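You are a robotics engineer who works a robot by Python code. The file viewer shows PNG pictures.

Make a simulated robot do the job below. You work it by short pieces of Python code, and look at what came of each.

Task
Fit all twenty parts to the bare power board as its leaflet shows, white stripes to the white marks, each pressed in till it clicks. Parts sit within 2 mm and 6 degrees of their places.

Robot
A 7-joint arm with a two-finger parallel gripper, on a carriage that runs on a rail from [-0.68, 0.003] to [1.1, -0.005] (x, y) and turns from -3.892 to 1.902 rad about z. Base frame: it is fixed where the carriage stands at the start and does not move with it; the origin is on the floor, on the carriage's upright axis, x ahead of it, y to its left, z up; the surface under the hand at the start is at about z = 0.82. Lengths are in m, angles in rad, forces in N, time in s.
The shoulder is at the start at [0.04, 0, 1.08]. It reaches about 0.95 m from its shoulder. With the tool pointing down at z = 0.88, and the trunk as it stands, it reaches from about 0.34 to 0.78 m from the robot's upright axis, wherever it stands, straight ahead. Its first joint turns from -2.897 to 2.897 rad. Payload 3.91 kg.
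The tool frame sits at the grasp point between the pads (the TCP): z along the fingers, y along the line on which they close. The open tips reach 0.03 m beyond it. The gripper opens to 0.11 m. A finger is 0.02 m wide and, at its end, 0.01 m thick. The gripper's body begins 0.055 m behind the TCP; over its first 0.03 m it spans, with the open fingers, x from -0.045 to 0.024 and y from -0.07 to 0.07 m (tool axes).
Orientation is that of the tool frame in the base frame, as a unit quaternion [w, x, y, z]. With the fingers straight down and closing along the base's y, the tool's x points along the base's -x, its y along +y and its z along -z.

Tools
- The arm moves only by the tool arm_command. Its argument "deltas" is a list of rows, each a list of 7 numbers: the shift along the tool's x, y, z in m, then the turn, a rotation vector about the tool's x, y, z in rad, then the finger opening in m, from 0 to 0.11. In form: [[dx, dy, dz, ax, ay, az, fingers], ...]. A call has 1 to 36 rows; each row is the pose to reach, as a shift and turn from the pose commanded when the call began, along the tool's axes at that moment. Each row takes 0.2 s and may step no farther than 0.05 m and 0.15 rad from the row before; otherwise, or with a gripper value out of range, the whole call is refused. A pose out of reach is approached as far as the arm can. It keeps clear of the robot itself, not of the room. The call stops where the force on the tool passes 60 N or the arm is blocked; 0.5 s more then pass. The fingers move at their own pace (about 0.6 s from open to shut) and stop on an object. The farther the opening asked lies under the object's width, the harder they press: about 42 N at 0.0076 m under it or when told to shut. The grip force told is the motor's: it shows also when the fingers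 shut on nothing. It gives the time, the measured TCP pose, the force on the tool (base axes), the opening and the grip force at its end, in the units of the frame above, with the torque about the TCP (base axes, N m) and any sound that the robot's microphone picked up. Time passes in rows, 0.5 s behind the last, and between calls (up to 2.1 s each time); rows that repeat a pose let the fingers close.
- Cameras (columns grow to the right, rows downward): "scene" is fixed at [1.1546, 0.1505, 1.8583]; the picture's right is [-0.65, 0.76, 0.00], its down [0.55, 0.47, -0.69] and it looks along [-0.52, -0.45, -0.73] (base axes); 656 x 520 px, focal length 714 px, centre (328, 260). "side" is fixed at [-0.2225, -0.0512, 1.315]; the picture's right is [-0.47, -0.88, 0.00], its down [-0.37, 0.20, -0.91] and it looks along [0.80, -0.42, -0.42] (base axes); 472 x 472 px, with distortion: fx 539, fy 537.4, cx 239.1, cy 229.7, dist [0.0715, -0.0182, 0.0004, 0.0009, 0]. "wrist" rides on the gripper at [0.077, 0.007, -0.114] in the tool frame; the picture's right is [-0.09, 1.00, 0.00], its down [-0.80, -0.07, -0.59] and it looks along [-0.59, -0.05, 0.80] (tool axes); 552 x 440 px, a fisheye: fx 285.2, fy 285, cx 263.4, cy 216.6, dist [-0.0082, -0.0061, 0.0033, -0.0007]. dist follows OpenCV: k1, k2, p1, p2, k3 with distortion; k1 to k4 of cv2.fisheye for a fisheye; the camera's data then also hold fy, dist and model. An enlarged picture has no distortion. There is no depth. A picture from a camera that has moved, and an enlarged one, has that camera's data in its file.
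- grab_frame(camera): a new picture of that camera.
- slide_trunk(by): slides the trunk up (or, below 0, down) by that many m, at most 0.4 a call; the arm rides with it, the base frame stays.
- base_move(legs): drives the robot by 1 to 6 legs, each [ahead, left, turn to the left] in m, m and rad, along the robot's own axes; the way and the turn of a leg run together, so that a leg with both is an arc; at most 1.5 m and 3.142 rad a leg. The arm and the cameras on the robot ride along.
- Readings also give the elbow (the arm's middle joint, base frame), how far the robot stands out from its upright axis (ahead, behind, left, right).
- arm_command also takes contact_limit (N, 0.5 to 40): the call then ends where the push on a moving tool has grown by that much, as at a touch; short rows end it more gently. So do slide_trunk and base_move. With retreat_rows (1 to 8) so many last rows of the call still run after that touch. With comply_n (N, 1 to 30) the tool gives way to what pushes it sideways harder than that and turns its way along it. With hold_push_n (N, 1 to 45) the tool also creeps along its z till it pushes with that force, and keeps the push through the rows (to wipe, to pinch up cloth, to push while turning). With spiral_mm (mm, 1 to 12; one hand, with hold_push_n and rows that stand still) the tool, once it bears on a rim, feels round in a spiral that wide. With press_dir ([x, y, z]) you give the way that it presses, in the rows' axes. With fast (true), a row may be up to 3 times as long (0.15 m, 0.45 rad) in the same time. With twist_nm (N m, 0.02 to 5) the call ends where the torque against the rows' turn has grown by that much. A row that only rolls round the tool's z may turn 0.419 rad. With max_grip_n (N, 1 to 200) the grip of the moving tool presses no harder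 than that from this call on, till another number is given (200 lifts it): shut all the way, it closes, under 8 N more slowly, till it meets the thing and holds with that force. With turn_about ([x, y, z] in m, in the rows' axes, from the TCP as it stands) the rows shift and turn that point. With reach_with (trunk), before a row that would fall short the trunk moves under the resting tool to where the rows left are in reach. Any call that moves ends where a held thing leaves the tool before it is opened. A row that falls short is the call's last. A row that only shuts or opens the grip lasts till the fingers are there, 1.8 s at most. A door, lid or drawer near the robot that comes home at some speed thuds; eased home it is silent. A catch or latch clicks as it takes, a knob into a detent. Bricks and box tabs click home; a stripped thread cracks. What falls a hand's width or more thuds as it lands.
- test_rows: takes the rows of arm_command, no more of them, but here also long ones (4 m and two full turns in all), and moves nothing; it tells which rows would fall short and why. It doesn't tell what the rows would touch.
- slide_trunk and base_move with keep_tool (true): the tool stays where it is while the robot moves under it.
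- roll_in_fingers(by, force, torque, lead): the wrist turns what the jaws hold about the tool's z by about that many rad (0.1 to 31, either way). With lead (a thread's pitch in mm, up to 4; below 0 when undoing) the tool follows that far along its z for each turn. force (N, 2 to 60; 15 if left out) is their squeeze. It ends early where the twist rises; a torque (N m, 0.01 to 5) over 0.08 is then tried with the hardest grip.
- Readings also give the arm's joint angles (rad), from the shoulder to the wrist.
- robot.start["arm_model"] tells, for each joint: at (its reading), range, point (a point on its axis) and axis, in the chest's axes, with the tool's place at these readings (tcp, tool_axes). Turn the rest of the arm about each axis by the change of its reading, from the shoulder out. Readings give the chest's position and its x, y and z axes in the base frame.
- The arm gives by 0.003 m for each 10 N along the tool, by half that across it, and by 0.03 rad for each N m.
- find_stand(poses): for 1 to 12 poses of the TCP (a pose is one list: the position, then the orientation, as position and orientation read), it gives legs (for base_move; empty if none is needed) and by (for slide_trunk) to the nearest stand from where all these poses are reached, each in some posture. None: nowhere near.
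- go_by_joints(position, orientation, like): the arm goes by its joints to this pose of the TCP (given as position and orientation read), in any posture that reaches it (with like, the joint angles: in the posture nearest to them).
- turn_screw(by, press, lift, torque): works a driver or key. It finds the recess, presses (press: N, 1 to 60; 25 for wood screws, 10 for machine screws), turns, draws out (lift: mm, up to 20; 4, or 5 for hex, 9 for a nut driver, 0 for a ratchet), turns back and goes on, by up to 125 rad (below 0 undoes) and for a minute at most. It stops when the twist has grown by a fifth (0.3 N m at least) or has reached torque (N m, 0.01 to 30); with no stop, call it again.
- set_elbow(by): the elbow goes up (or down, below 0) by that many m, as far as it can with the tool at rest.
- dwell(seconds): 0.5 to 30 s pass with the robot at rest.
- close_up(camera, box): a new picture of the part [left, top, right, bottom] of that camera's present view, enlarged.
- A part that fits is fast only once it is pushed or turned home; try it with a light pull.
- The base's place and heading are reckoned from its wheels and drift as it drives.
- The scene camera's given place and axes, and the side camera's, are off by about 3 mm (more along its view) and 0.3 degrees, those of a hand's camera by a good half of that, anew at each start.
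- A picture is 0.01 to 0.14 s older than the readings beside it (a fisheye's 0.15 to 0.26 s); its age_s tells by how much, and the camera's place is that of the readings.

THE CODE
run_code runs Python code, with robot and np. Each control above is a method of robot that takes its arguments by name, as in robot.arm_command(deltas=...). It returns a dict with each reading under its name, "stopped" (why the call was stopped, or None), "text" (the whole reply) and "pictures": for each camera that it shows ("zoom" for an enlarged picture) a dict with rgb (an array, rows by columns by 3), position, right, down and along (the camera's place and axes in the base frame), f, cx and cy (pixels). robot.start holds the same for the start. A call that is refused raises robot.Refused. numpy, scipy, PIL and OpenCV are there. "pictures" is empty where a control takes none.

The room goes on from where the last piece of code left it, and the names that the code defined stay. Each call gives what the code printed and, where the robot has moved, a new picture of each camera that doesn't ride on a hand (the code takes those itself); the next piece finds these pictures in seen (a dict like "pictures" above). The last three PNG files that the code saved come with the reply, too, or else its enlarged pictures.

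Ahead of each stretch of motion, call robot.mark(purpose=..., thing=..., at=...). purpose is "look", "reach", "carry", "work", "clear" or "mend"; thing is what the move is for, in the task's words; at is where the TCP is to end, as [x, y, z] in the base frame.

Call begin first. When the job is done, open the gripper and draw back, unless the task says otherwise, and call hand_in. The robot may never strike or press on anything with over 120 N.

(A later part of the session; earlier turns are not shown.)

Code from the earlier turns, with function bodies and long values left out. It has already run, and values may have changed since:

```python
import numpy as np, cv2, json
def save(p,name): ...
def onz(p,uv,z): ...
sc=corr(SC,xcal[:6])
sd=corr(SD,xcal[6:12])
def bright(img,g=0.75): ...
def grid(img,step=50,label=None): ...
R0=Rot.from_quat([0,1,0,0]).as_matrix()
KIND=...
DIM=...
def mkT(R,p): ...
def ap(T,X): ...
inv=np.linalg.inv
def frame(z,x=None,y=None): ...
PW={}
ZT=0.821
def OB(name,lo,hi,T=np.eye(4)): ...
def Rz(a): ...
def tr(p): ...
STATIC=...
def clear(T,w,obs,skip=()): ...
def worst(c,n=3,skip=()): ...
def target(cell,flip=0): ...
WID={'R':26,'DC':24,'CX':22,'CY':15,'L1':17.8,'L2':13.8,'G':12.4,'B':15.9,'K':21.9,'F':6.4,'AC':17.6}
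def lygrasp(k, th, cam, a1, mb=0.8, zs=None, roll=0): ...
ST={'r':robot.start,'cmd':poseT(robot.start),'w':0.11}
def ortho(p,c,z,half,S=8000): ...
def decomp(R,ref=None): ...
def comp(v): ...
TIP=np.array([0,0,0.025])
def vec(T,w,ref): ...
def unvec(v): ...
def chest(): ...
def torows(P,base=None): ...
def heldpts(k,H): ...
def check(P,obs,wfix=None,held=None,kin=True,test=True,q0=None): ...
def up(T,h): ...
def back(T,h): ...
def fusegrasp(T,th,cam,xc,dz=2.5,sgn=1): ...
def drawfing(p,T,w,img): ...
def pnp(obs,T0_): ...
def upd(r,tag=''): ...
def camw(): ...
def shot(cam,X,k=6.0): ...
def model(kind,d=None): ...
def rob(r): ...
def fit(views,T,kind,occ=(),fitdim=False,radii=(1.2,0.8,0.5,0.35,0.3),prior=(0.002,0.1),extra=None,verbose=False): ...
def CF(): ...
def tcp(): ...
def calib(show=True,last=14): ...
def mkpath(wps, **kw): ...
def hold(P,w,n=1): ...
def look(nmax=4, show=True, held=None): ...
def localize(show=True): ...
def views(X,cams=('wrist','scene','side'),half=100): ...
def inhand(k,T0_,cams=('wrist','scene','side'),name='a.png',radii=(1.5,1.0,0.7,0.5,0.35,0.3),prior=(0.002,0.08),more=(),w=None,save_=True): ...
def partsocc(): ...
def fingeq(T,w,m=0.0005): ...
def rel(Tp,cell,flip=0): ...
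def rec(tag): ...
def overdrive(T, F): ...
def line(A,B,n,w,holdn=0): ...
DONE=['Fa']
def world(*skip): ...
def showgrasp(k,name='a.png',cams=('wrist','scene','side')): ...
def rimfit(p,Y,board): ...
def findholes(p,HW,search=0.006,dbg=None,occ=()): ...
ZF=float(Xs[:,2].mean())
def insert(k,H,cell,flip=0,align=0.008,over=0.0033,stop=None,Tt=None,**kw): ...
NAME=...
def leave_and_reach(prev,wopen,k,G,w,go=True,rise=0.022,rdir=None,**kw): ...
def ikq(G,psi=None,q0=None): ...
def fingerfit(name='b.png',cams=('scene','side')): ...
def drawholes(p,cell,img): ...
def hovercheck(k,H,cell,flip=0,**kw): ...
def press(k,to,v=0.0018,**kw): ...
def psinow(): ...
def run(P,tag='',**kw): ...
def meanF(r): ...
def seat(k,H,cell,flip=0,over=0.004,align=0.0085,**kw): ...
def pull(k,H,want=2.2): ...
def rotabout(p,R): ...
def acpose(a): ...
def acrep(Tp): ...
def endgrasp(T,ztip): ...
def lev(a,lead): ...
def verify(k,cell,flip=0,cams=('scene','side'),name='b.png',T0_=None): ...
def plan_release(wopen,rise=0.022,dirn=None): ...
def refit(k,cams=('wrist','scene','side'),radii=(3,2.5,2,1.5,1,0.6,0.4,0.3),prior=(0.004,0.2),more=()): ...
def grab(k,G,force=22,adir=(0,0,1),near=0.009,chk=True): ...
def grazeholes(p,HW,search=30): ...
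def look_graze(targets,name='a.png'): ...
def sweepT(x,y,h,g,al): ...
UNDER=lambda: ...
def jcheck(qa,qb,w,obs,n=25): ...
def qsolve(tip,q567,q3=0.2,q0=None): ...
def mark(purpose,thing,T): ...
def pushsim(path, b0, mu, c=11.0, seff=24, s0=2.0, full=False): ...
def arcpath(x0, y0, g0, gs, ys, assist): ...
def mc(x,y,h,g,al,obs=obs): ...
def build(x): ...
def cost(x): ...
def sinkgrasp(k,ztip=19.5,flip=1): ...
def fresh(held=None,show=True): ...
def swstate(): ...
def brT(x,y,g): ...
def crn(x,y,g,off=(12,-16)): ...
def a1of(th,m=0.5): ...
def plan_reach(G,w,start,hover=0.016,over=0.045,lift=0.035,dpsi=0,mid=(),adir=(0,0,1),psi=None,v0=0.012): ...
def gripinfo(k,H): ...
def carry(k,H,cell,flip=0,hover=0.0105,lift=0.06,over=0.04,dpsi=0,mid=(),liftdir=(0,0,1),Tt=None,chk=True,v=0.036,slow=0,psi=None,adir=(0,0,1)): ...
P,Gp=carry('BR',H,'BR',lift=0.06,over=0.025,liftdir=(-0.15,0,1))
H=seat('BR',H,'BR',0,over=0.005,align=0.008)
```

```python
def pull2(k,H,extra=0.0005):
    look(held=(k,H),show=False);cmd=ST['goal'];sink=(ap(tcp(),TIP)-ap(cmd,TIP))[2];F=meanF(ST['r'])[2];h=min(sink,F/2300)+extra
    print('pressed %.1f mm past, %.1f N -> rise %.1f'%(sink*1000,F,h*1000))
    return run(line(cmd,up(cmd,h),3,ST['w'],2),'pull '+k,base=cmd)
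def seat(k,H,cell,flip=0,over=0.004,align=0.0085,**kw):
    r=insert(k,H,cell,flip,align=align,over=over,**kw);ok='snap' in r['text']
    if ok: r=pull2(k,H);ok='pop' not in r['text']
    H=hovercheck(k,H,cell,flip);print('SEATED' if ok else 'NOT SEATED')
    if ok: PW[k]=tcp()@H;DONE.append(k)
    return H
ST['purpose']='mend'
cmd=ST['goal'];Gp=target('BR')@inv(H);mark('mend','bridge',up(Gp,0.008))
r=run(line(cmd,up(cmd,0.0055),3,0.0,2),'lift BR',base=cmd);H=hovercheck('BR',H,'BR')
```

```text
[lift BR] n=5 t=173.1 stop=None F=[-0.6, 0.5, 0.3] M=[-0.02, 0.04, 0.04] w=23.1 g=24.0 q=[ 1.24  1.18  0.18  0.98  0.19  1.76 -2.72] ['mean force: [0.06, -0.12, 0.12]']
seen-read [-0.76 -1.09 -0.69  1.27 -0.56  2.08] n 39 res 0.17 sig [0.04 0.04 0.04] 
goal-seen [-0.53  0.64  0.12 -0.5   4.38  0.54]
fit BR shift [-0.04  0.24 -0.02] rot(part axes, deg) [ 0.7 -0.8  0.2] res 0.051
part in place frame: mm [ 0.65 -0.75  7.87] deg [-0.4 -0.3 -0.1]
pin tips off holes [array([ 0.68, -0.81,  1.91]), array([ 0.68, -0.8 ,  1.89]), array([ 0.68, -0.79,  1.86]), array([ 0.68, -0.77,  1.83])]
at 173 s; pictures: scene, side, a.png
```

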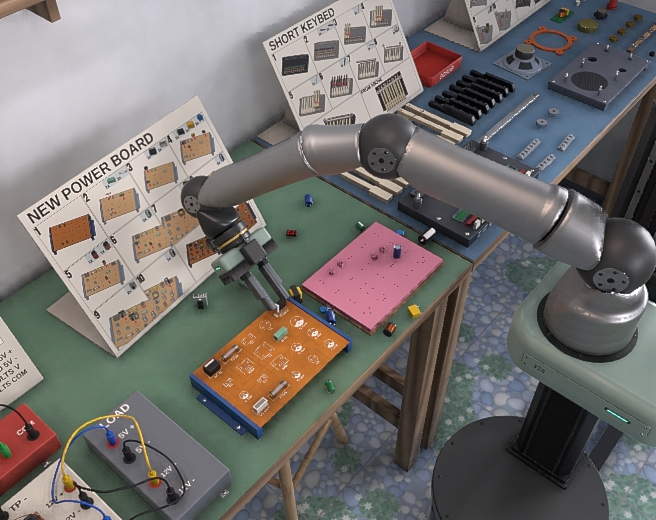

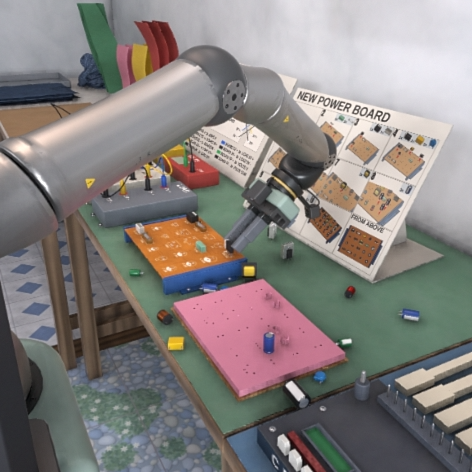

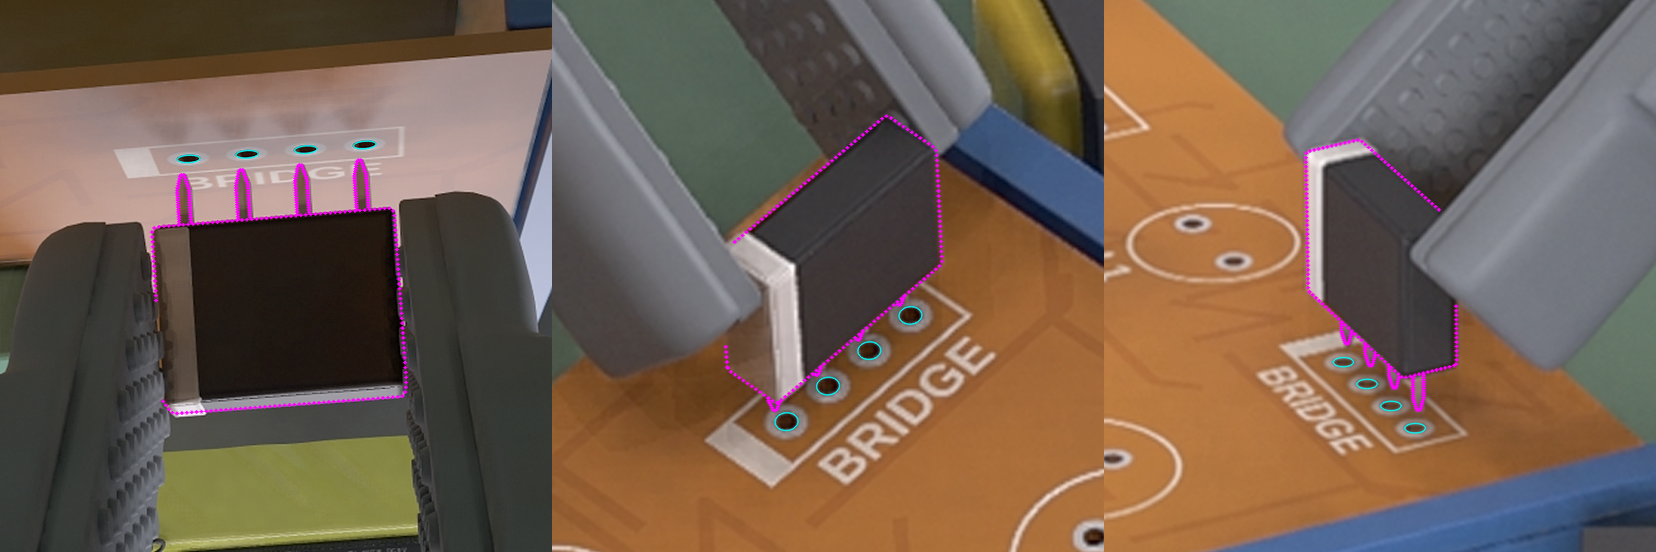

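```python
cmd=ST['goal'];Gp=target('BR')@inv(H);ST['Gp']=Gp
a=tr((-0.0003,0.0004,-0.0007))@cmd;e=up(a,-0.0073-0.0045)
P=hold(np.vstack([line(cmd,a,1,0.0),line(a,e,6,0.0)]),0.0,2);mark('mend','bridge',Gp);r=run(P,'insert BR',base=cmd)
ok='snap' in r['text']
if ok: r=pull2('BR',H)
H=hovercheck('BR',H,'BR');ST['purpose']=None
```

```text
[insert BR] n=9 t=175.0 stop=None F=[-0.4, -1.1, 13.2] M=[0.25, 0.03, 0.0] w=23.1 g=24.3 q=[ 1.24  1.2   0.18  0.97  0.19  1.75 -2.72] ['mean force: [1.39, -1.24, 12.38]', 'heard: snap']
pressed 4.6 mm past, 12.4 N -> rise 5.1
[pull BR] n=5 t=176.1 stop=None F=[-2.0, -1.8, -0.1] M=[0.0, 0.11, 0.0] w=23.1 g=24.1 q=[ 1.24  1.19  0.18  0.98  0.18  1.74 -2.72] ['mean force: [-1.75, -1.58, 0.43]']
seen-read [-2.29 -0.1  -1.02  1.82  4.14  3.09] n 18 res 0.13 sig [0.07 0.08 0.08] 
goal-seen [-0.47  0.18  0.4   0.28  0.78  0.6 ]
fit BR shift [0.18 0.9  0.01] rot(part axes, deg) [ 3.5 -0.   0. ] res 0.043
part in place frame: mm [0.36 0.98 0.16] deg [ 3.  -0.1 -0.1]
pin tips off holes [array([ 0.37,  1.28, -5.82]), array([ 0.37,  1.29, -5.83]), array([ 0.37,  1.3 , -5.84]), array([ 0.37,  1.31, -5.84])]
at 176 s; pictures: scene, side, a.png
```

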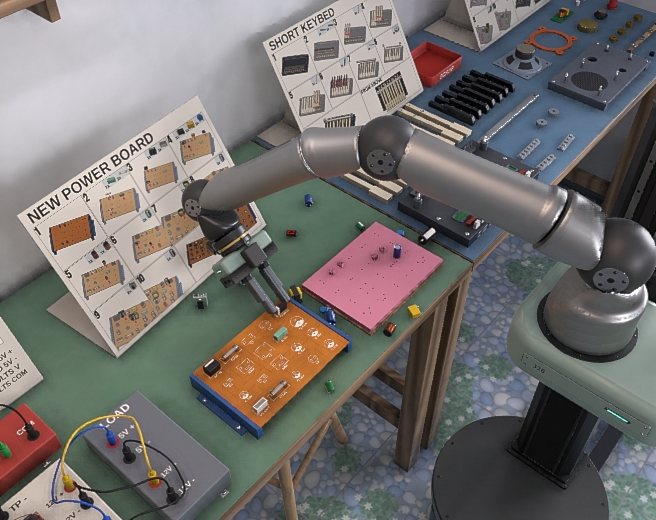

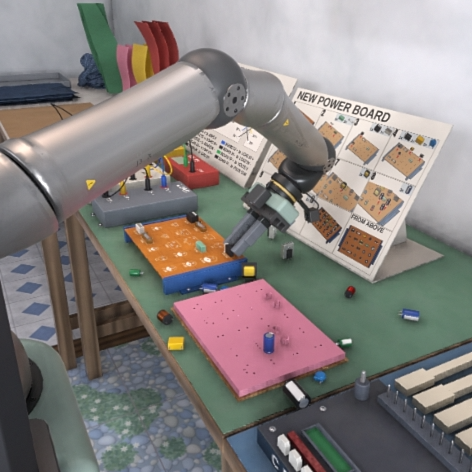

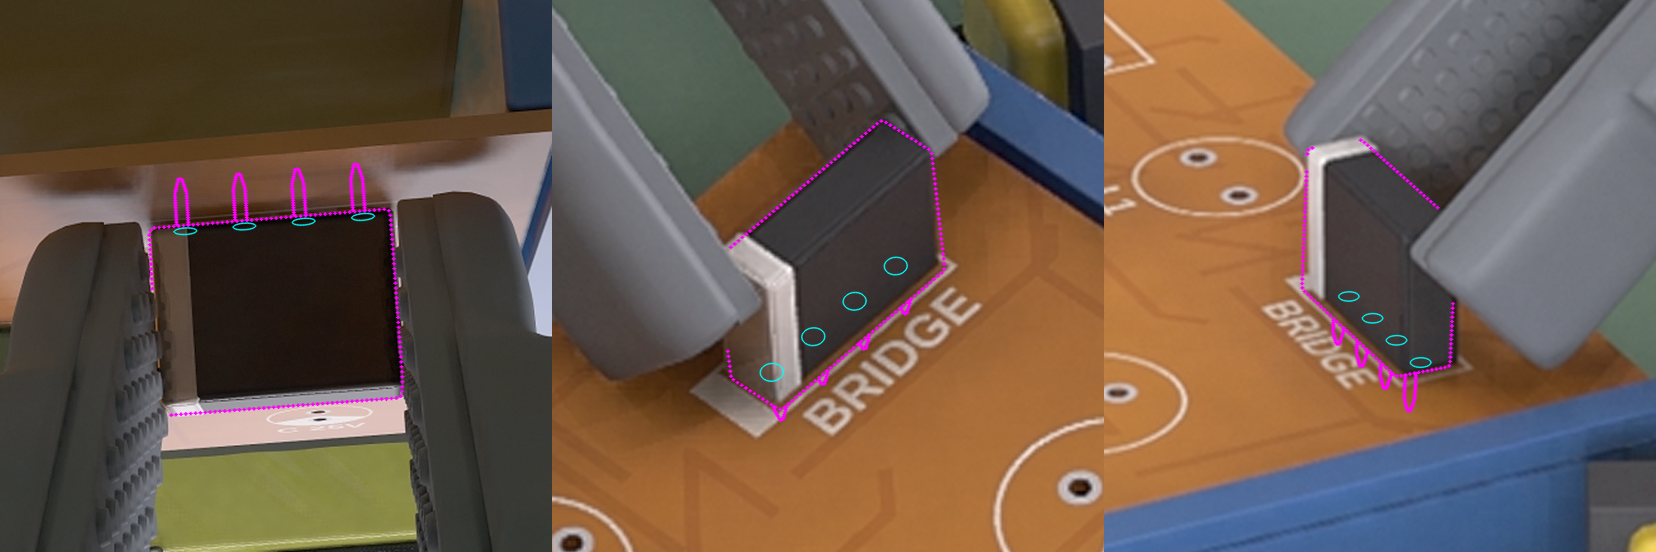

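```python
PW['BR']=target('BR');DONE.append('BR')
def options(k,cell,ths,cams=(-1,1),flips=(0,1),m=0.6,mb=0.3,dw=0.008,rw=0.004,a1=None,ikk=True):
    w=WID[KIND[k]]/1000
    for th in ths:
        for cam in cams:
            G=lygrasp(k,th,cam,a1of(th,m) if a1 is None else a1,mb)
            print(th,cam,'pick',worst(clear(G,w+dw,world(k)),4,skip=('table',)),'psi %.2f'%decomp(G[:3,:3])[2],ikq(G)[0] if ikk else '')
            for fl in flips:
                Gp=target(cell,fl)@inv(PW[k])@G;print('      flip',fl,'axis',Gp[:3,2].round(2),worst(clear(Gp,w+rw,world(k)),4,skip=('board','under')),'psi %.2f'%decomp(Gp[:3,:3])[2])
options('CX','CX',(40,45,48),cams=(-1,))
```

```text
40 -1 pick ['foambase:0.1', 'foam:0.2', 'L1:23.3', 'table*:44.7'] psi -0.48 e0.0 m0.43 j4 [ 0.9   0.72 -0.07  2.14 -0.33  0.94 -0.22]
      flip 0 axis [ 0.    0.77 -0.64] ['clip:0.0', 'Fa:2.7', 'leaflet*:9.6', 'Sb*:22.5'] psi 1.57
      flip 1 axis [-0.   -0.77 -0.64] ['clip:-0.0', 'Fa:2.7', 'R:7.7', 'table:30.5'] psi -1.58
45 -1 pick ['foam:-0.3', 'foambase:0.3', 'L1:20.5', 'table*:37.1'] psi -0.48 e0.0 m0.48 j4 [ 0.89  0.76 -0.08  2.09 -0.34  1.03 -0.2 ]
      flip 0 axis [ 0.    0.71 -0.71] ['clip:0.0', 'Fa:2.7', 'leaflet*:19.4', 'R:28.2'] psi 1.57
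      flip 1 axis [-0.   -0.71 -0.71] ['clip:-0.0', 'Fa:2.7', 'R:9.5', 'table:30.5'] psi -1.58
48 -1 pick ['foam:-0.3', 'foambase:0.3', 'L1:18.7', 'table*:32.4'] psi -0.48 e0.0 m0.51 j4 [ 0.88  0.79 -0.08  2.06 -0.34  1.09 -0.2 ]
      flip 0 axis [ 0.    0.67 -0.74] ['clip:0.0', 'Fa:2.7', 'leaflet*:25.9', 'R:28.2'] psi 1.57
      flip 1 axis [-0.   -0.67 -0.74] ['clip:-0.0', 'Fa:2.7', 'R:10.6', 'table:30.5'] psi -1.58
at 176 s; pictures: none, as the robot has not moved
```

```python
def plan_release(wopen,rise=0.022,dirn=None,shift=(0,0,0)):
    cmd=ST['goal'];c=tr(shift)@cmd;s=vec(c,wopen,psinow());top=up(c,rise) if dirn is None else tr(np.array(dirn)*rise)@c
    P=np.vstack([s,s,s,mkpath([dict(T=top,w=wopen)],start=s,v0=0.003,vend=0.014)]);return P,cmd
def leave_and_reach(prev,wopen,k,G,w,go=True,rise=0.022,rdir=None,shift=(0,0,0),nxt=None,**kw):
    P1,cmd=plan_release(wopen,rise,rdir,shift);P2=plan_reach(G,w,P1[-1],**kw)
    check(np.vstack([P1,P2]),world(prev));check(P2,world(),kin=False,test=False)
    if not go: return P1,P2
    mark('clear',NAME[KIND[prev]],unvec(P1[-1]));r=run(P1,'release',base=cmd)
    if r['stopped'] or 'pop' in r['text']: return
    mark('reach',NAME[KIND[k]],G);r=run(P2,'to '+k,base=ST['goal']);look();rec('hover '+k);showgrasp(k)
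def cxg(): 
    G=lygrasp('CX',43,-1,a1of(43,0.7),0.3);return tr(PW['CX'][:3,0]*-0.001)@G
G=cxg();print(worst(clear(G,0.028,world()),5))
leave_and_reach('BR',0.0275,'CX',G,0.028,go=False,hover=0.016,lift=0.02,over=0.035);
```

```text
['table:0.3', 'foam:1.4', 'foambase:1.6', 'CX:2.0', 'L1:21.6']
30 rows; rail:0.3@0 under:1.5@0 board:1.5@0 CX:5.6@27 foam:7.5@27 T1:12.0@0 foambase:13.2@27
  ik err 0.0 margin 0.23 joint/row (np.int64(6), 5) [ 0.79  0.71 -0.2   2.12 -0.25  1.01 -0.3 ]
  test: every row is in reach
25 rows; CX:5.6@22 foam:7.5@22 foambase:13.2@22 table:16.3@22 BR:17.9@3 rail:25.2@5 under:28.2@5
at 176 s; pictures: scene, side
```

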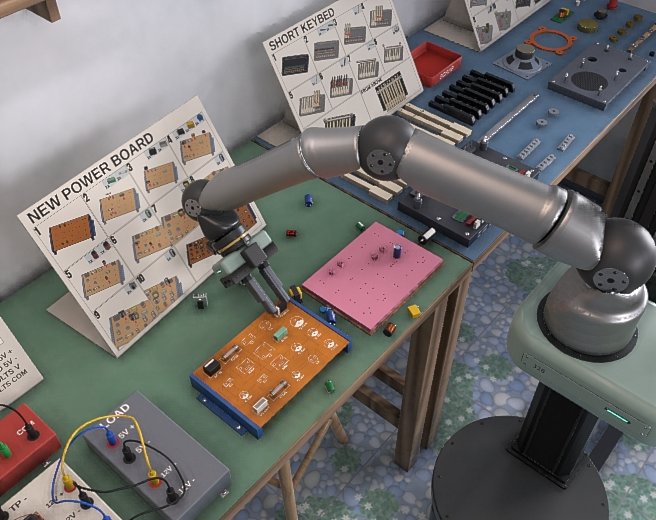

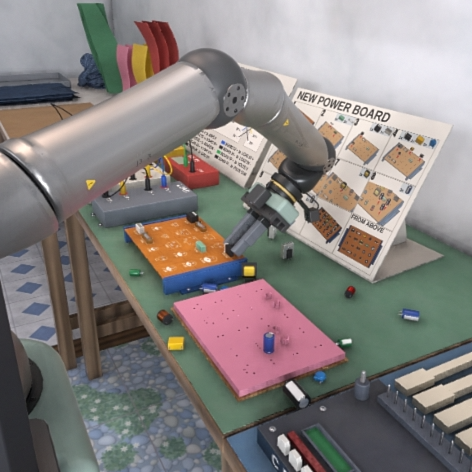

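```python
leave_and_reach('BR',0.0276,'CX',G,0.0276,hover=0.016,lift=0.02,over=0.035,shift=(0,-0.0002,-0.0003))
refit('CX',radii=(2,1.5,1,0.6,0.4,0.3));Tv,ims=verify('BR','BR')
```

```text
30 rows; rail:0.2@0 under:1.2@0 board:1.2@0 CX:5.6@27 foam:7.7@27 T1:11.9@0 foambase:13.2@27
  ik err 0.0 margin 0.23 joint/row (np.int64(6), 5) [ 0.79  0.71 -0.2   2.12 -0.25  1.01 -0.3 ]
  test: every row is in reach
25 rows; CX:5.6@22 foam:7.7@22 foambase:13.2@22 table:16.3@22 BR:17.6@3 rail:25.1@5 under:28.2@5
[release] n=5 t=178.0 stop=None F=[-0.3, 0.9, 1.0] M=[-0.03, -0.03, 0.02] w=27.8 g=0.0 q=[ 1.24  1.15  0.18  1.    0.19  1.76 -2.71] []
[to CX] n=25 t=183.1 stop=None F=[0.6, 0.1, 0.0] M=[0.01, 0.0, 0.0] w=27.8 g=0.1 q=[ 0.45  0.81 -0.6   2.12  0.05  0.98 -0.61] ['mean force: [-0.08, 0.11, -0.13]']
seen-read [-0.45  0.61 -0.5   1.1  -1.36 -1.43] n 22 res 0.11 sig [0.14 0.07 0.17] 
goal-seen [ 0.21  0.13  1.35  0.98 -2.06 -0.5 ]
refit CX [-0.06 -0.13 -0.1 ] [ 0.1 -0.   0.1] 0.029
part in place frame: mm [ 0.39 -0.13  0.17] deg [-0.9 -0.7  0.1]
at 183 s; pictures: scene, side, a.png, b.png
```

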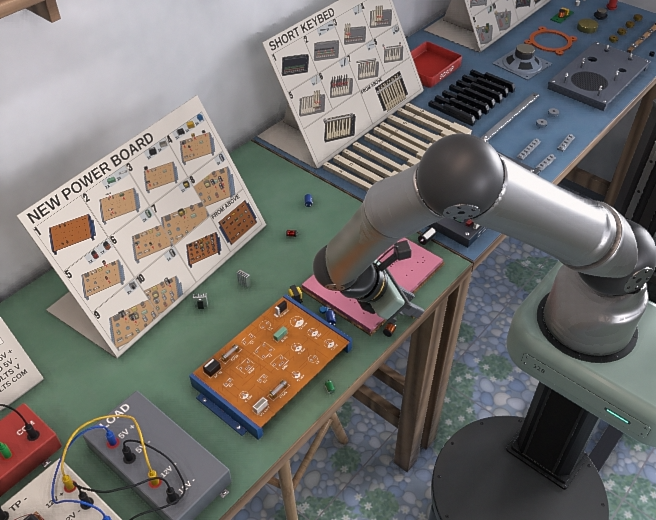

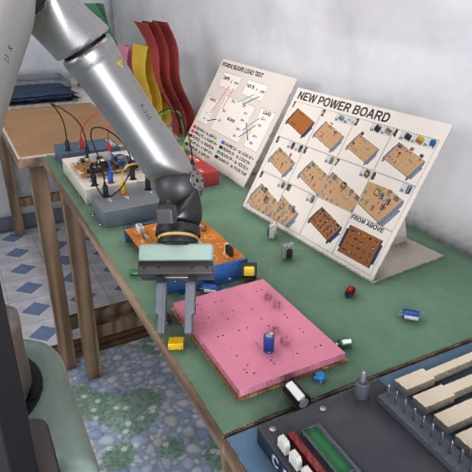

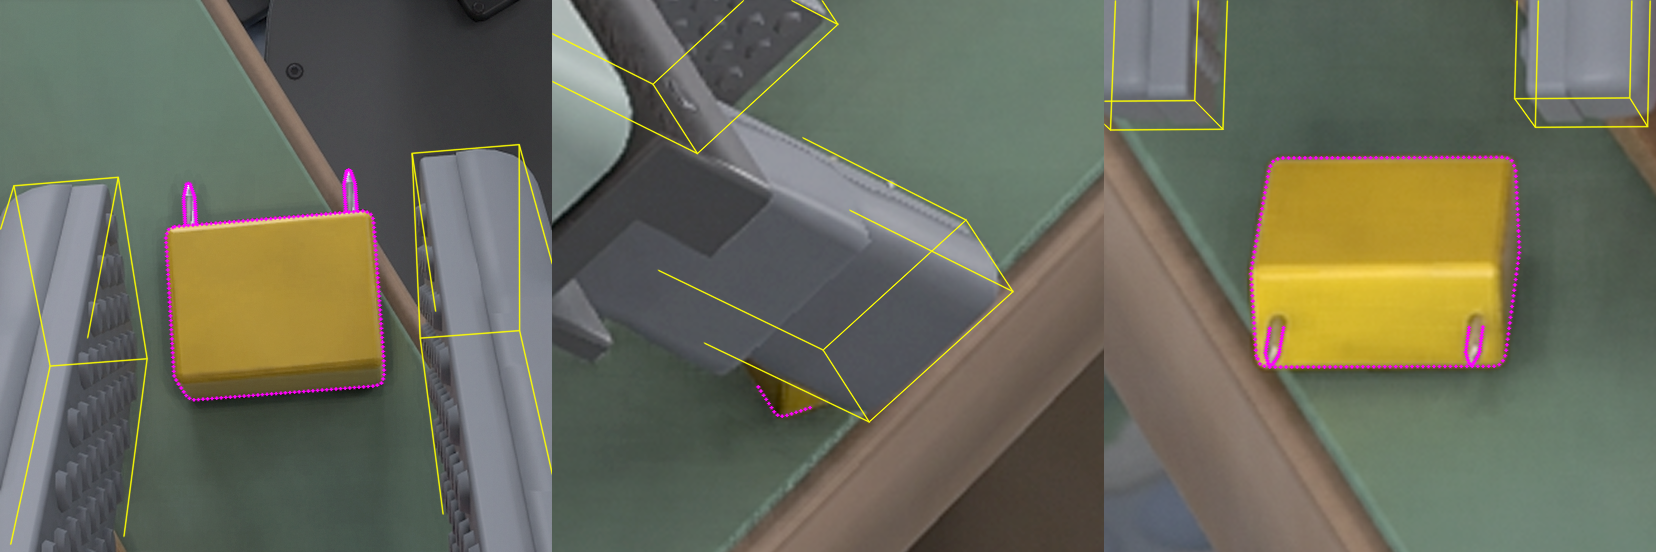

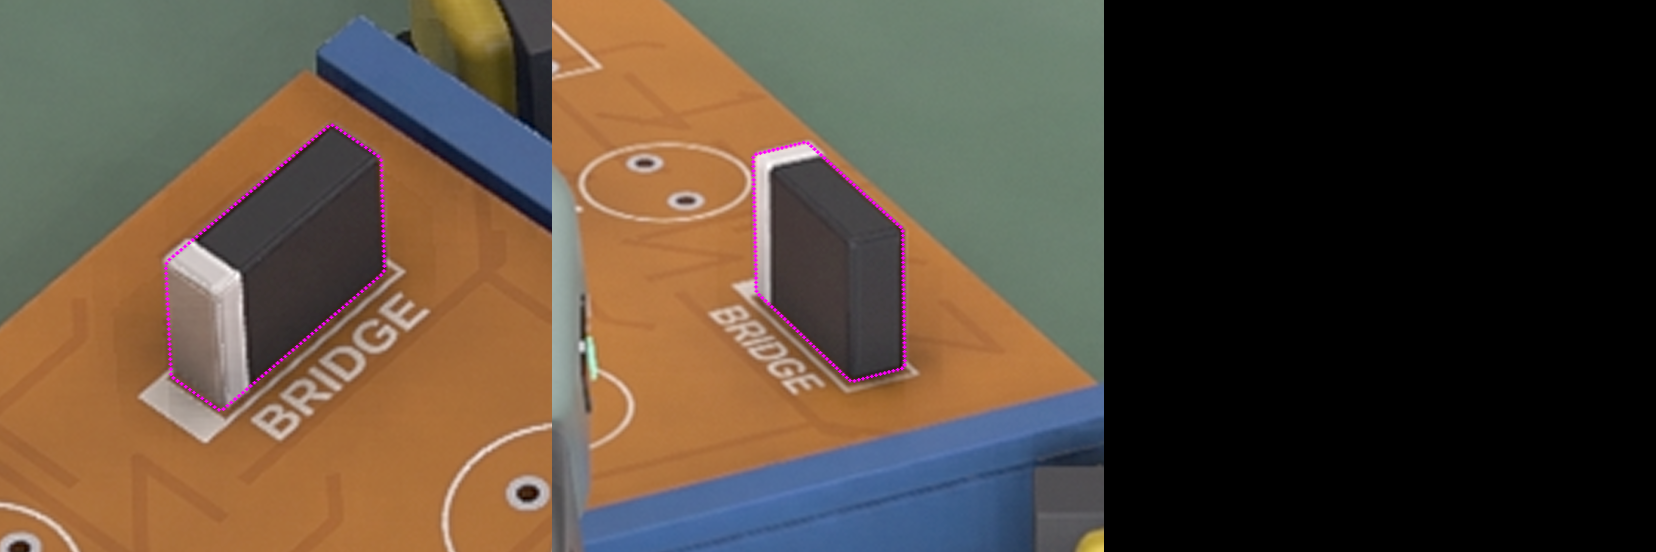

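```python
G=cxg();Tk=grab('CX',G,24);Tp=inhand('CX',Tk);H=inv(tcp())@Tp;gripinfo('CX',H)
P,Gp=carry('CX',H,'CX',1,lift=0.075,over=0.035)
```

```text
5 rows; table:0.3@3 foam:1.5@3 foambase:1.7@3 L1:21.6@3 table*:40.2@3 rail*:41.7@3 under*:47.8@3
[grip CX] n=6 t=185.0 stop=None F=[0.0, 0.5, -0.2] M=[-0.01, -0.03, -0.03] w=20.8 g=20.7 q=[ 0.47  0.84 -0.57  2.11  0.07  0.95 -0.62] ['mean force: [-0.18, 0.25, 0.38]']
seen-read [-0.51  0.   -1.7  -0.94 -0.72 -0.79] n 22 res 0.14 sig [0.11 0.07 0.16] 
goal-seen [ 0.29  0.19  0.1  -0.4   9.46  1.84]
fit CX shift [0.31 0.68 0.07] rot(part axes, deg) [ 0.3 -0.1  0.1] res 0.043
finger tip corners in part frame [[-0.1, -8.1, 0.7], [-0.1, 5.5, 15.4]] hand axis [-0.    0.73 -0.68]
24 rows; held-under:4.5@21 held-board:4.5@21 clip:5.8@21 foam:7.2@0 Fa:7.6@21 foambase:7.7@0 table:8.4@0
  ik err 0.0 margin 0.43 joint/row (np.int64(4), 2) [-0.08  1.   -0.93  2.02 -0.02 -0.02  1.2 ]
  test: every row is in reach
at 185 s; pictures: scene, side, a.png
```

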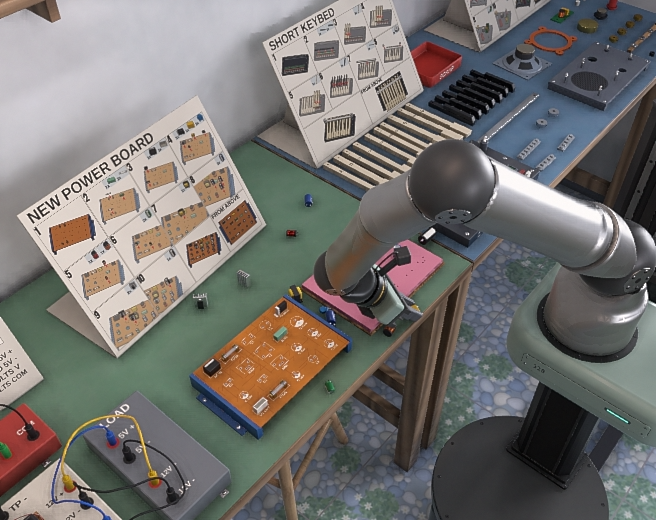

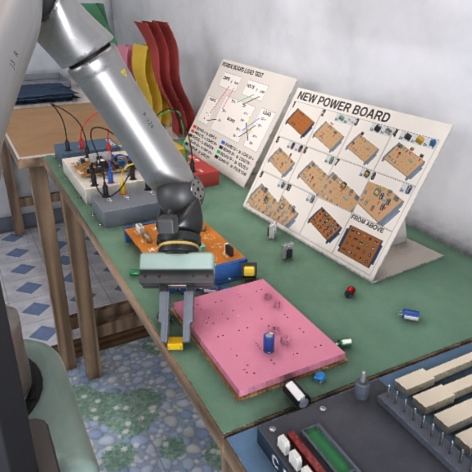

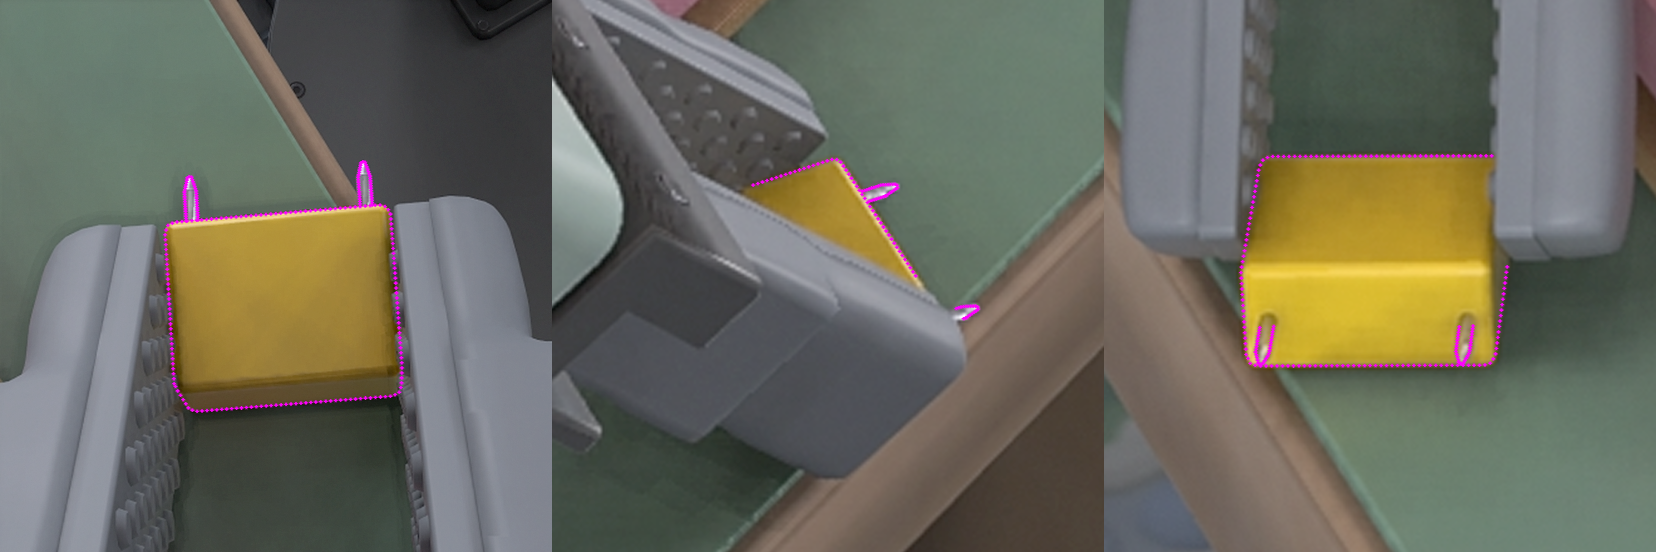

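```python
def vpose(x,y,z,psi): return unvec(np.r_[x,y,z,0,0,psi,0])
P3=mkpath([dict(T=up(Gp,0.05)),dict(T=vpose(0.50,-0.41,0.89,0),psi=0),dict(T=vpose(0.50,-0.41,0.83,0))],start=P[-1])
S_=np.vstack([P[:-2:2],P3]);print(len(S_),robot.test_rows(deltas=torows(S_))['text'])
mark('carry','yellow capacitor',Gp);r=run(P,'carry CX');H=hovercheck('CX',H,'CX',1)
```

```text
31 every row is in reach
[carry CX] n=24 t=189.9 stop=None F=[0.2, 0.0, 0.3] M=[0.0, 0.02, 0.01] w=20.8 g=20.8 q=[-0.08  1.   -0.93  2.02  0.52 -0.02  0.65] ['mean force: [0.03, 0.6, 0.74]']
seen-read [ 0.03 -1.82 -1.52 -0.52 -0.44  2.28] n 20 res 0.15 sig [0.02 0.02 0.05] 
goal-seen [-1.04 -0.51  0.9  -0.05 -8.02 -3.2 ]
fit CX shift [-0.01 -0.1  -0.01] rot(part axes, deg) [-0.1  0.5  0.7] res 0.046
part in place frame: mm [-0.87 -0.42  9.59] deg [-0.1 -0.   0.8]
pin tips off holes [array([-0.87, -0.3 ,  3.59]), array([-0.87, -0.56,  3.59])]
at 190 s; pictures: scene, side, a.png
```

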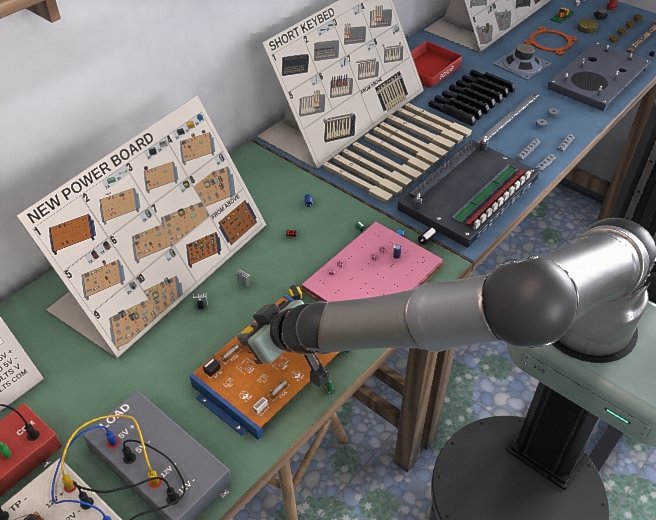

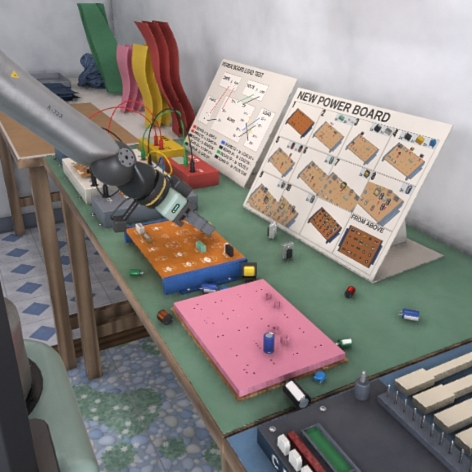

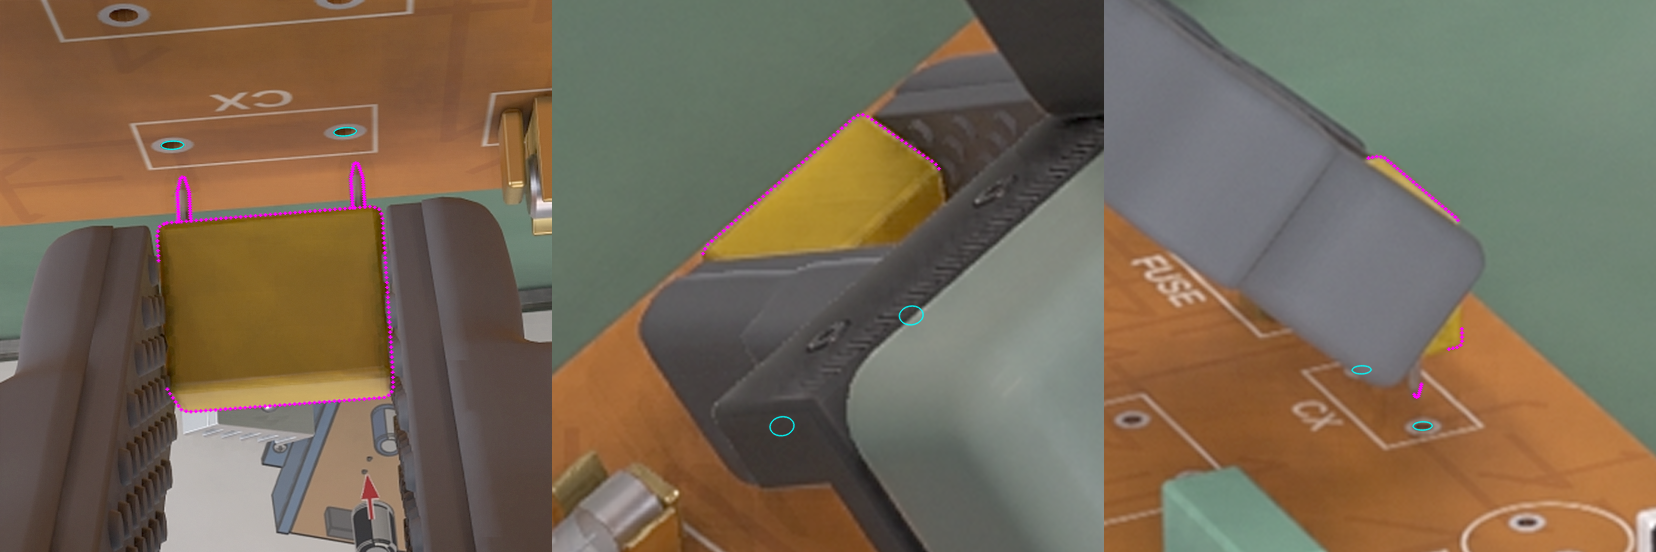

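```python
H=seat('CX',H,'CX',1,over=0.0036,align=0.0078);gripinfo('CX',H)
```

```text
[insert CX] n=10 t=192.0 stop=None F=[-1.7, -0.2, 9.2] M=[-0.18, -0.04, 0.1] w=20.8 g=20.1 q=[-0.08  1.03 -0.92  2.01  0.54 -0.03  0.67] ['mean force: [-1.01, 0.31, 8.82]', 'heard: snap']
pressed 3.6 mm past, 8.8 N -> rise 4.1
[pull CX] n=5 t=193.1 stop=None F=[-1.8, -2.4, 0.3] M=[-0.08, -0.03, 0.1] w=20.8 g=20.5 q=[-0.08  1.02 -0.92  2.01  0.53 -0.02  0.67] ['mean force: [-1.79, -1.97, 0.64]']
seen-read [-0.13 -1.28 -0.76 -1.68 -0.59 -1.13] n 18 res 0.08 sig [0.02 0.02 0.05] 
goal-seen [-0.48  0.11  0.52  0.94  0.66 -2.27]
fit CX shift [ 0.01 -1.9  -0.36] rot(part axes, deg) [6.6 1.4 0.1] res 0.068
part in place frame: mm [-0.57  2.04 -0.34] deg [6.7 1.4 0.2]
pin tips off holes [array([-0.72,  2.78, -6.51]), array([-0.72,  2.69, -6.08])]
SEATED
finger tip corners in part frame [[-0.3, -9.9, 2.2], [-0.5, 5.3, 15.3]] hand axis [ 0.03  0.65 -0.76]
at 193 s; pictures: scene, side, a.png
```

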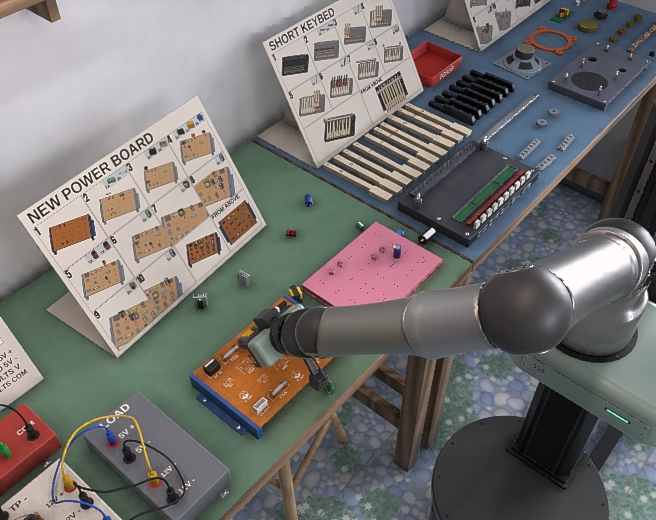

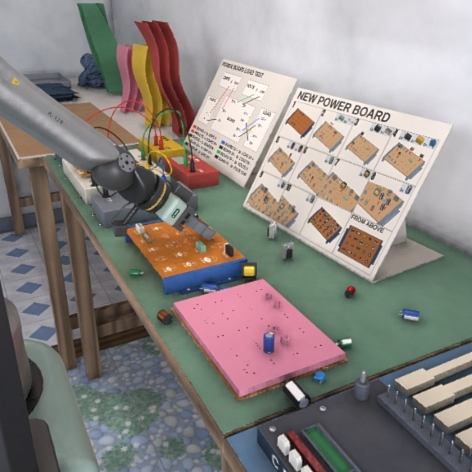

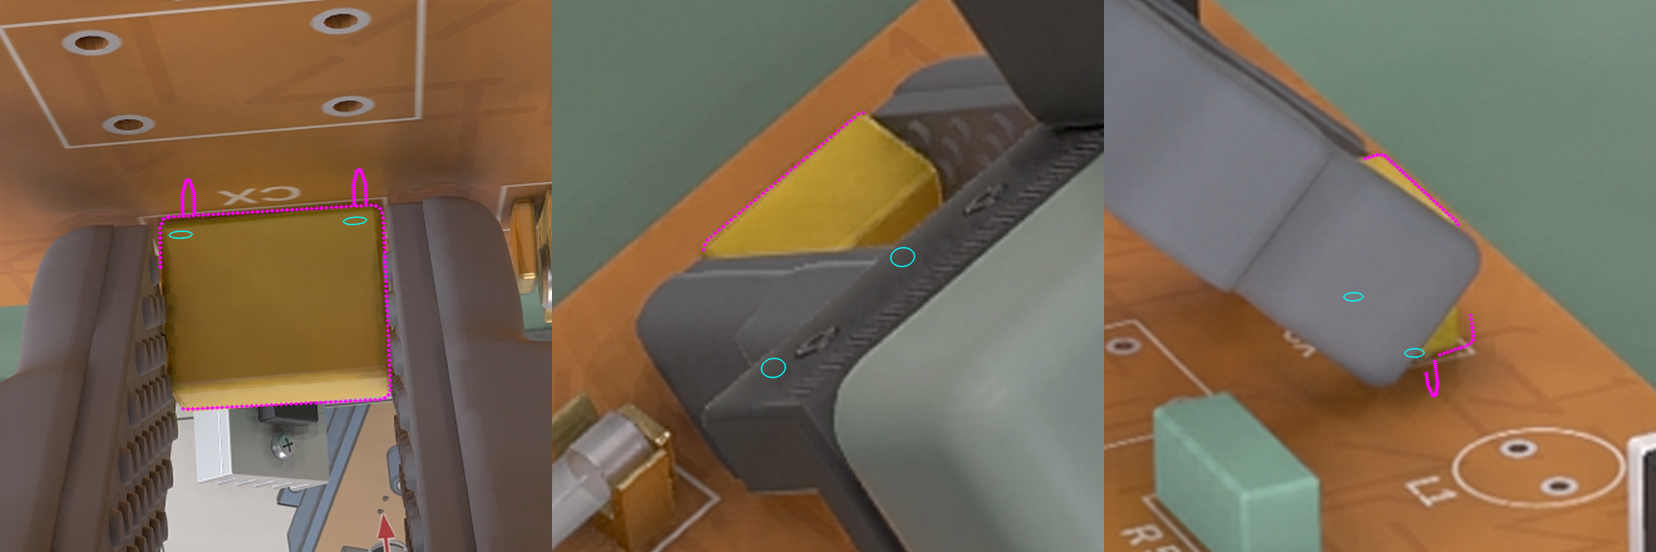

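```python
PW['CX']=target('CX',1)
# foam fuse holders, from the start mosaics
for nm,p in(('scene',sc),('side',sd)): pass
p=shot('scene',(0.44,-0.44,ZF));save(grid(bright(p['rgb']),50),'a.png');PS=p
p=shot('side',(0.44,-0.44,ZF));save(grid(bright(p['rgb']),50),'b.png');PD=p
c=ap(PW['CYb'],(0,0,0.0095));print(c)
for psi in(40,50,60):
    G=vpose(c[0]+0.0015,c[1]-0.002,ZT+0.0058,np.radians(psi));print(psi,worst(clear(G,0.0,world('CYb')),5))
```

```text
[ 0.5016 -0.4079  0.8243]
40 ['foambase:-1.0', 'Bb:0.1', 'table:0.8', 'foam:1.7', 'foot:5.5']
50 ['foambase:-1.0', 'table:0.8', 'foam:1.5', 'Bb:1.9', 'foot:5.4']
60 ['foambase:-1.0', 'table:0.8', 'foam:1.8', 'Bb:2.6', 'foot:5.7']
at 193 s; pictures: a.png, b.png
```

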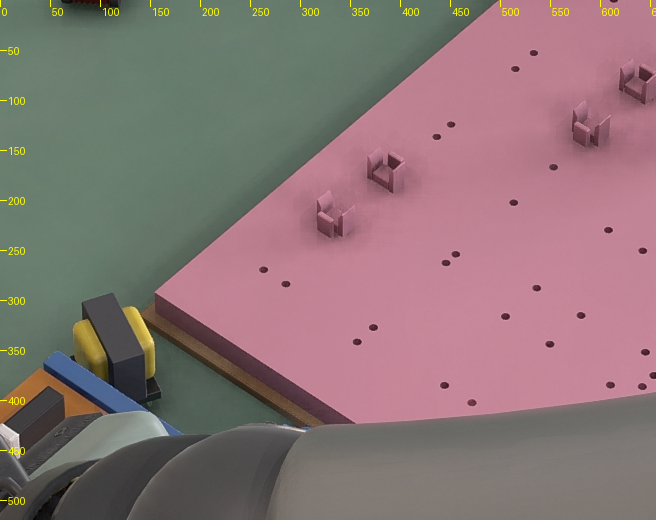

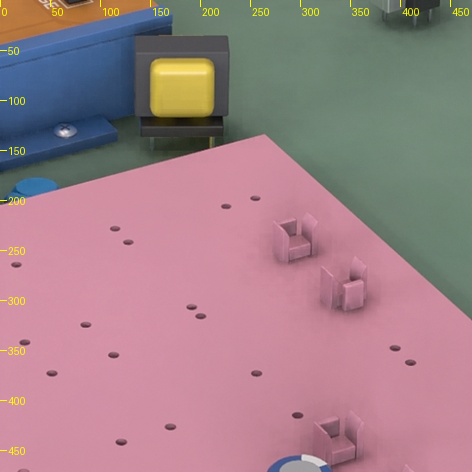

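```python
print(TIP)
cl=[onz(PS,np.array(u,float),ZF+0.004) for u in((334,216),(386,172),(590,125),(637,82))];print(np.round(cl,4))
for X in cl: STATIC.append(OB('fclip',X+[-0.006,-0.006,-0.004],X+[0.006,0.006,0.007]))
def vpose(x,y,z,psi): return mkT(Rz(psi)@R0,(x,y,z+0.03))
G=vpose(c[0]+0.0015,c[1]-0.002,ZT+0.0062,np.radians(52));print(worst(clear(G,0.0,world('CYb')),5))
def cyT(x,y,ang):
    a=np.radians(ang);z=np.array([np.cos(a),np.sin(a),0]);return mkT(frame(z,x=(-z[1],z[0],0)),np.array([x/1000,y/1000,ZT+0.0031])-z*0.0095)
old=PW['CYb']
for ang in(180,172,188):
    PW['CYb']=cyT(506.5,-423.5,ang)
    for th in(50,53):
        for cam in(-1,1):
            Gg=lygrasp('CYb',th,cam,a1of(th,0),0.2);print(ang,th,cam,worst(clear(Gg,0.019,world('CYb')),5,skip=('table',)))
PW['CYb']=old
P1,cmd=plan_release(0.0252,0.022,None,(-0.0005,-0.0003,0))
P2=plan_reach(G,0.0,P1[-1],hover=0.014,lift=0.02,over=0.04);check(np.vstack([P1,P2]),world('CX'));check(P2,world(),kin=False,test=False)
```

```text
[0.    0.    0.025]
[[ 0.4265 -0.4499  0.8389]
 [ 0.4004 -0.4495  0.8389]
 [ 0.3401 -0.4116  0.8389]
 [ 0.3141 -0.4119  0.8389]]
['foam:1.5', 'Bb:2.1', 'foambase:2.7', 'foot:5.7', 'table:6.2']
180 50 -1 ['foam:0.3', 'T1:4.6', 'Bb:4.7', 'foambase:5.6', 'fclip*:6.7']
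180 50 1 ['fclip*:-2.6', 'foam:0.3', 'T1:4.6', 'Bb:4.7', 'foambase:5.6']
180 53 -1 ['foam:0.1', 'fclip*:3.3', 'T1:4.7', 'Bb:4.7', 'foambase:5.5']
180 53 1 ['foam*:-5.3', 'fclip*:-2.1', 'T1:4.7', 'Bb:4.7', 'foambase*:5.0']
172 50 -1 ['foam:-0.7', 'foambase:3.9', 'Bb:4.6', 'T1:5.2', 'foot:10.8']
172 50 1 ['Bc*:-0.9', 'foam:-0.7', 'fclip*:0.5', 'foambase:3.9', 'Bb:4.6']
172 53 -1 ['foam:-1.1', 'foambase:3.9', 'Bb:4.6', 'T1:5.2', 'foot:10.9']
172 53 1 ['foam*:-5.3', 'fclip*:-3.5', 'Bc*:-3.1', 'foambase:3.9', 'Bb:4.6']
188 50 -1 ['foam:-0.7', 'foambase:3.8', 'Bb:4.4', 'T1:4.9', 'fclip*:7.2']
188 50 1 ['foam:-0.7', 'foambase:3.8', 'fclip*:4.0', 'Bb:4.4', 'T1:4.9']
188 53 -1 ['foam:-1.3', 'fclip*:3.1', 'foambase:3.8', 'Bb:4.4', 'T1:4.9']
188 53 1 ['foam*:-5.3', 'fclip*:1.3', 'foambase:3.8', 'Bb:4.4', 'T1:4.9']
34 rows; clip:0.7@0 under:1.1@0 board:1.1@0 Fa:3.4@0 Bb:4.8@31 foam:6.6@31 R:9.5@0
  ik err 0.0 margin 0.49 joint/row (np.int64(4), 15) [ 1.3   0.62  0.25  2.01 -0.28  0.54 -1.77]
  test: every row is in reach
29 rows; Bb:4.8@26 foam:6.6@26 CYb:13.2@26 foot:16.7@26 foambase:16.7@26 rail:17.4@24 table:20.2@26
at 193 s; pictures: scene, side
```

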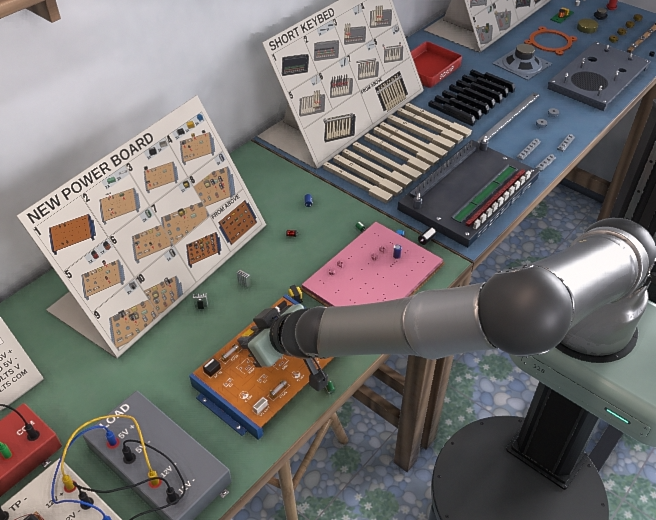

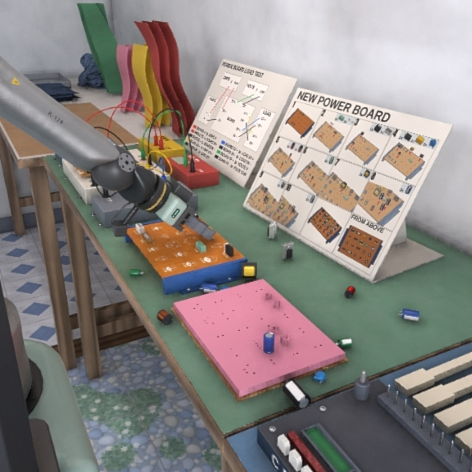

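```python
G=vpose(c[0]+0.001,c[1]-0.003,ZT+0.0062,np.radians(-32));print(worst(clear(G,0.0,world('CYb')),5))
leave_and_reach('CX',0.0252,'CYb',G,0.0,shift=(-0.0005,-0.0003,0),hover=0.016,lift=0.02,over=0.04)
Tv,ims=verify('CX','CX',1,name='b.png');refit('CYb',radii=(1.5,1,0.6,0.4,0.3));save(cv2.resize(bright(shot('wrist',(0.505,-0.42,ZT),3.5)['rgb']),None,fx=1.8,fy=1.8),'c.png')
```

```text
['foam:1.6', 'Bb:2.2', 'foambase:2.7', 'table:6.2', 'foot:6.8']
23 rows; clip:0.7@0 under:1.1@0 board:1.1@0 Fa:3.4@0 Bb:7.0@20 foam:8.6@20 R:9.5@0
  ik err 0.0 margin 0.49 joint/row (np.int64(4), 10) [ 1.06  0.61 -0.05  2.01  0.05  0.53 -0.59]
  test: every row is in reach
18 rows; Bb:7.0@15 foam:8.6@15 CYb:15.2@15 rail:18.5@13 foambase:18.7@15 foot:19.0@15 table:22.2@15
[release] n=5 t=194.7 stop=None F=[-0.4, 0.1, 0.3] M=[0.04, -0.06, 0.0] w=25.1 g=0.0 q=[-0.1   0.98 -0.96  2.02  0.52  0.02  0.65] []
[to CYb] n=18 t=198.5 stop=None F=[0.1, 0.7, 0.3] M=[0.01, 0.02, -0.03] w=0.1 g=23.7 q=[ 0.99  0.61 -0.14  2.01  0.16  0.53 -0.68] ['mean force: [0.3, -0.07, 0.12]']
seen-read [ 0.67 -1.03 -2.13  0.22 -1.1   1.08] n 11 res 0.12 sig [0.06 0.05 0.07] 
goal-seen [-0.33  0.05  0.33  1.37  5.06  3.53]
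part in place frame: mm [-0.41 -0.09 -0.1 ] deg [-1.3  0.5  0.3]
refit CYb [0.27 0.14 0.58] [ 0.3  3.2 -1.3] 0.035
at 198 s; pictures: scene, side, b.png, a.png, c.png
```

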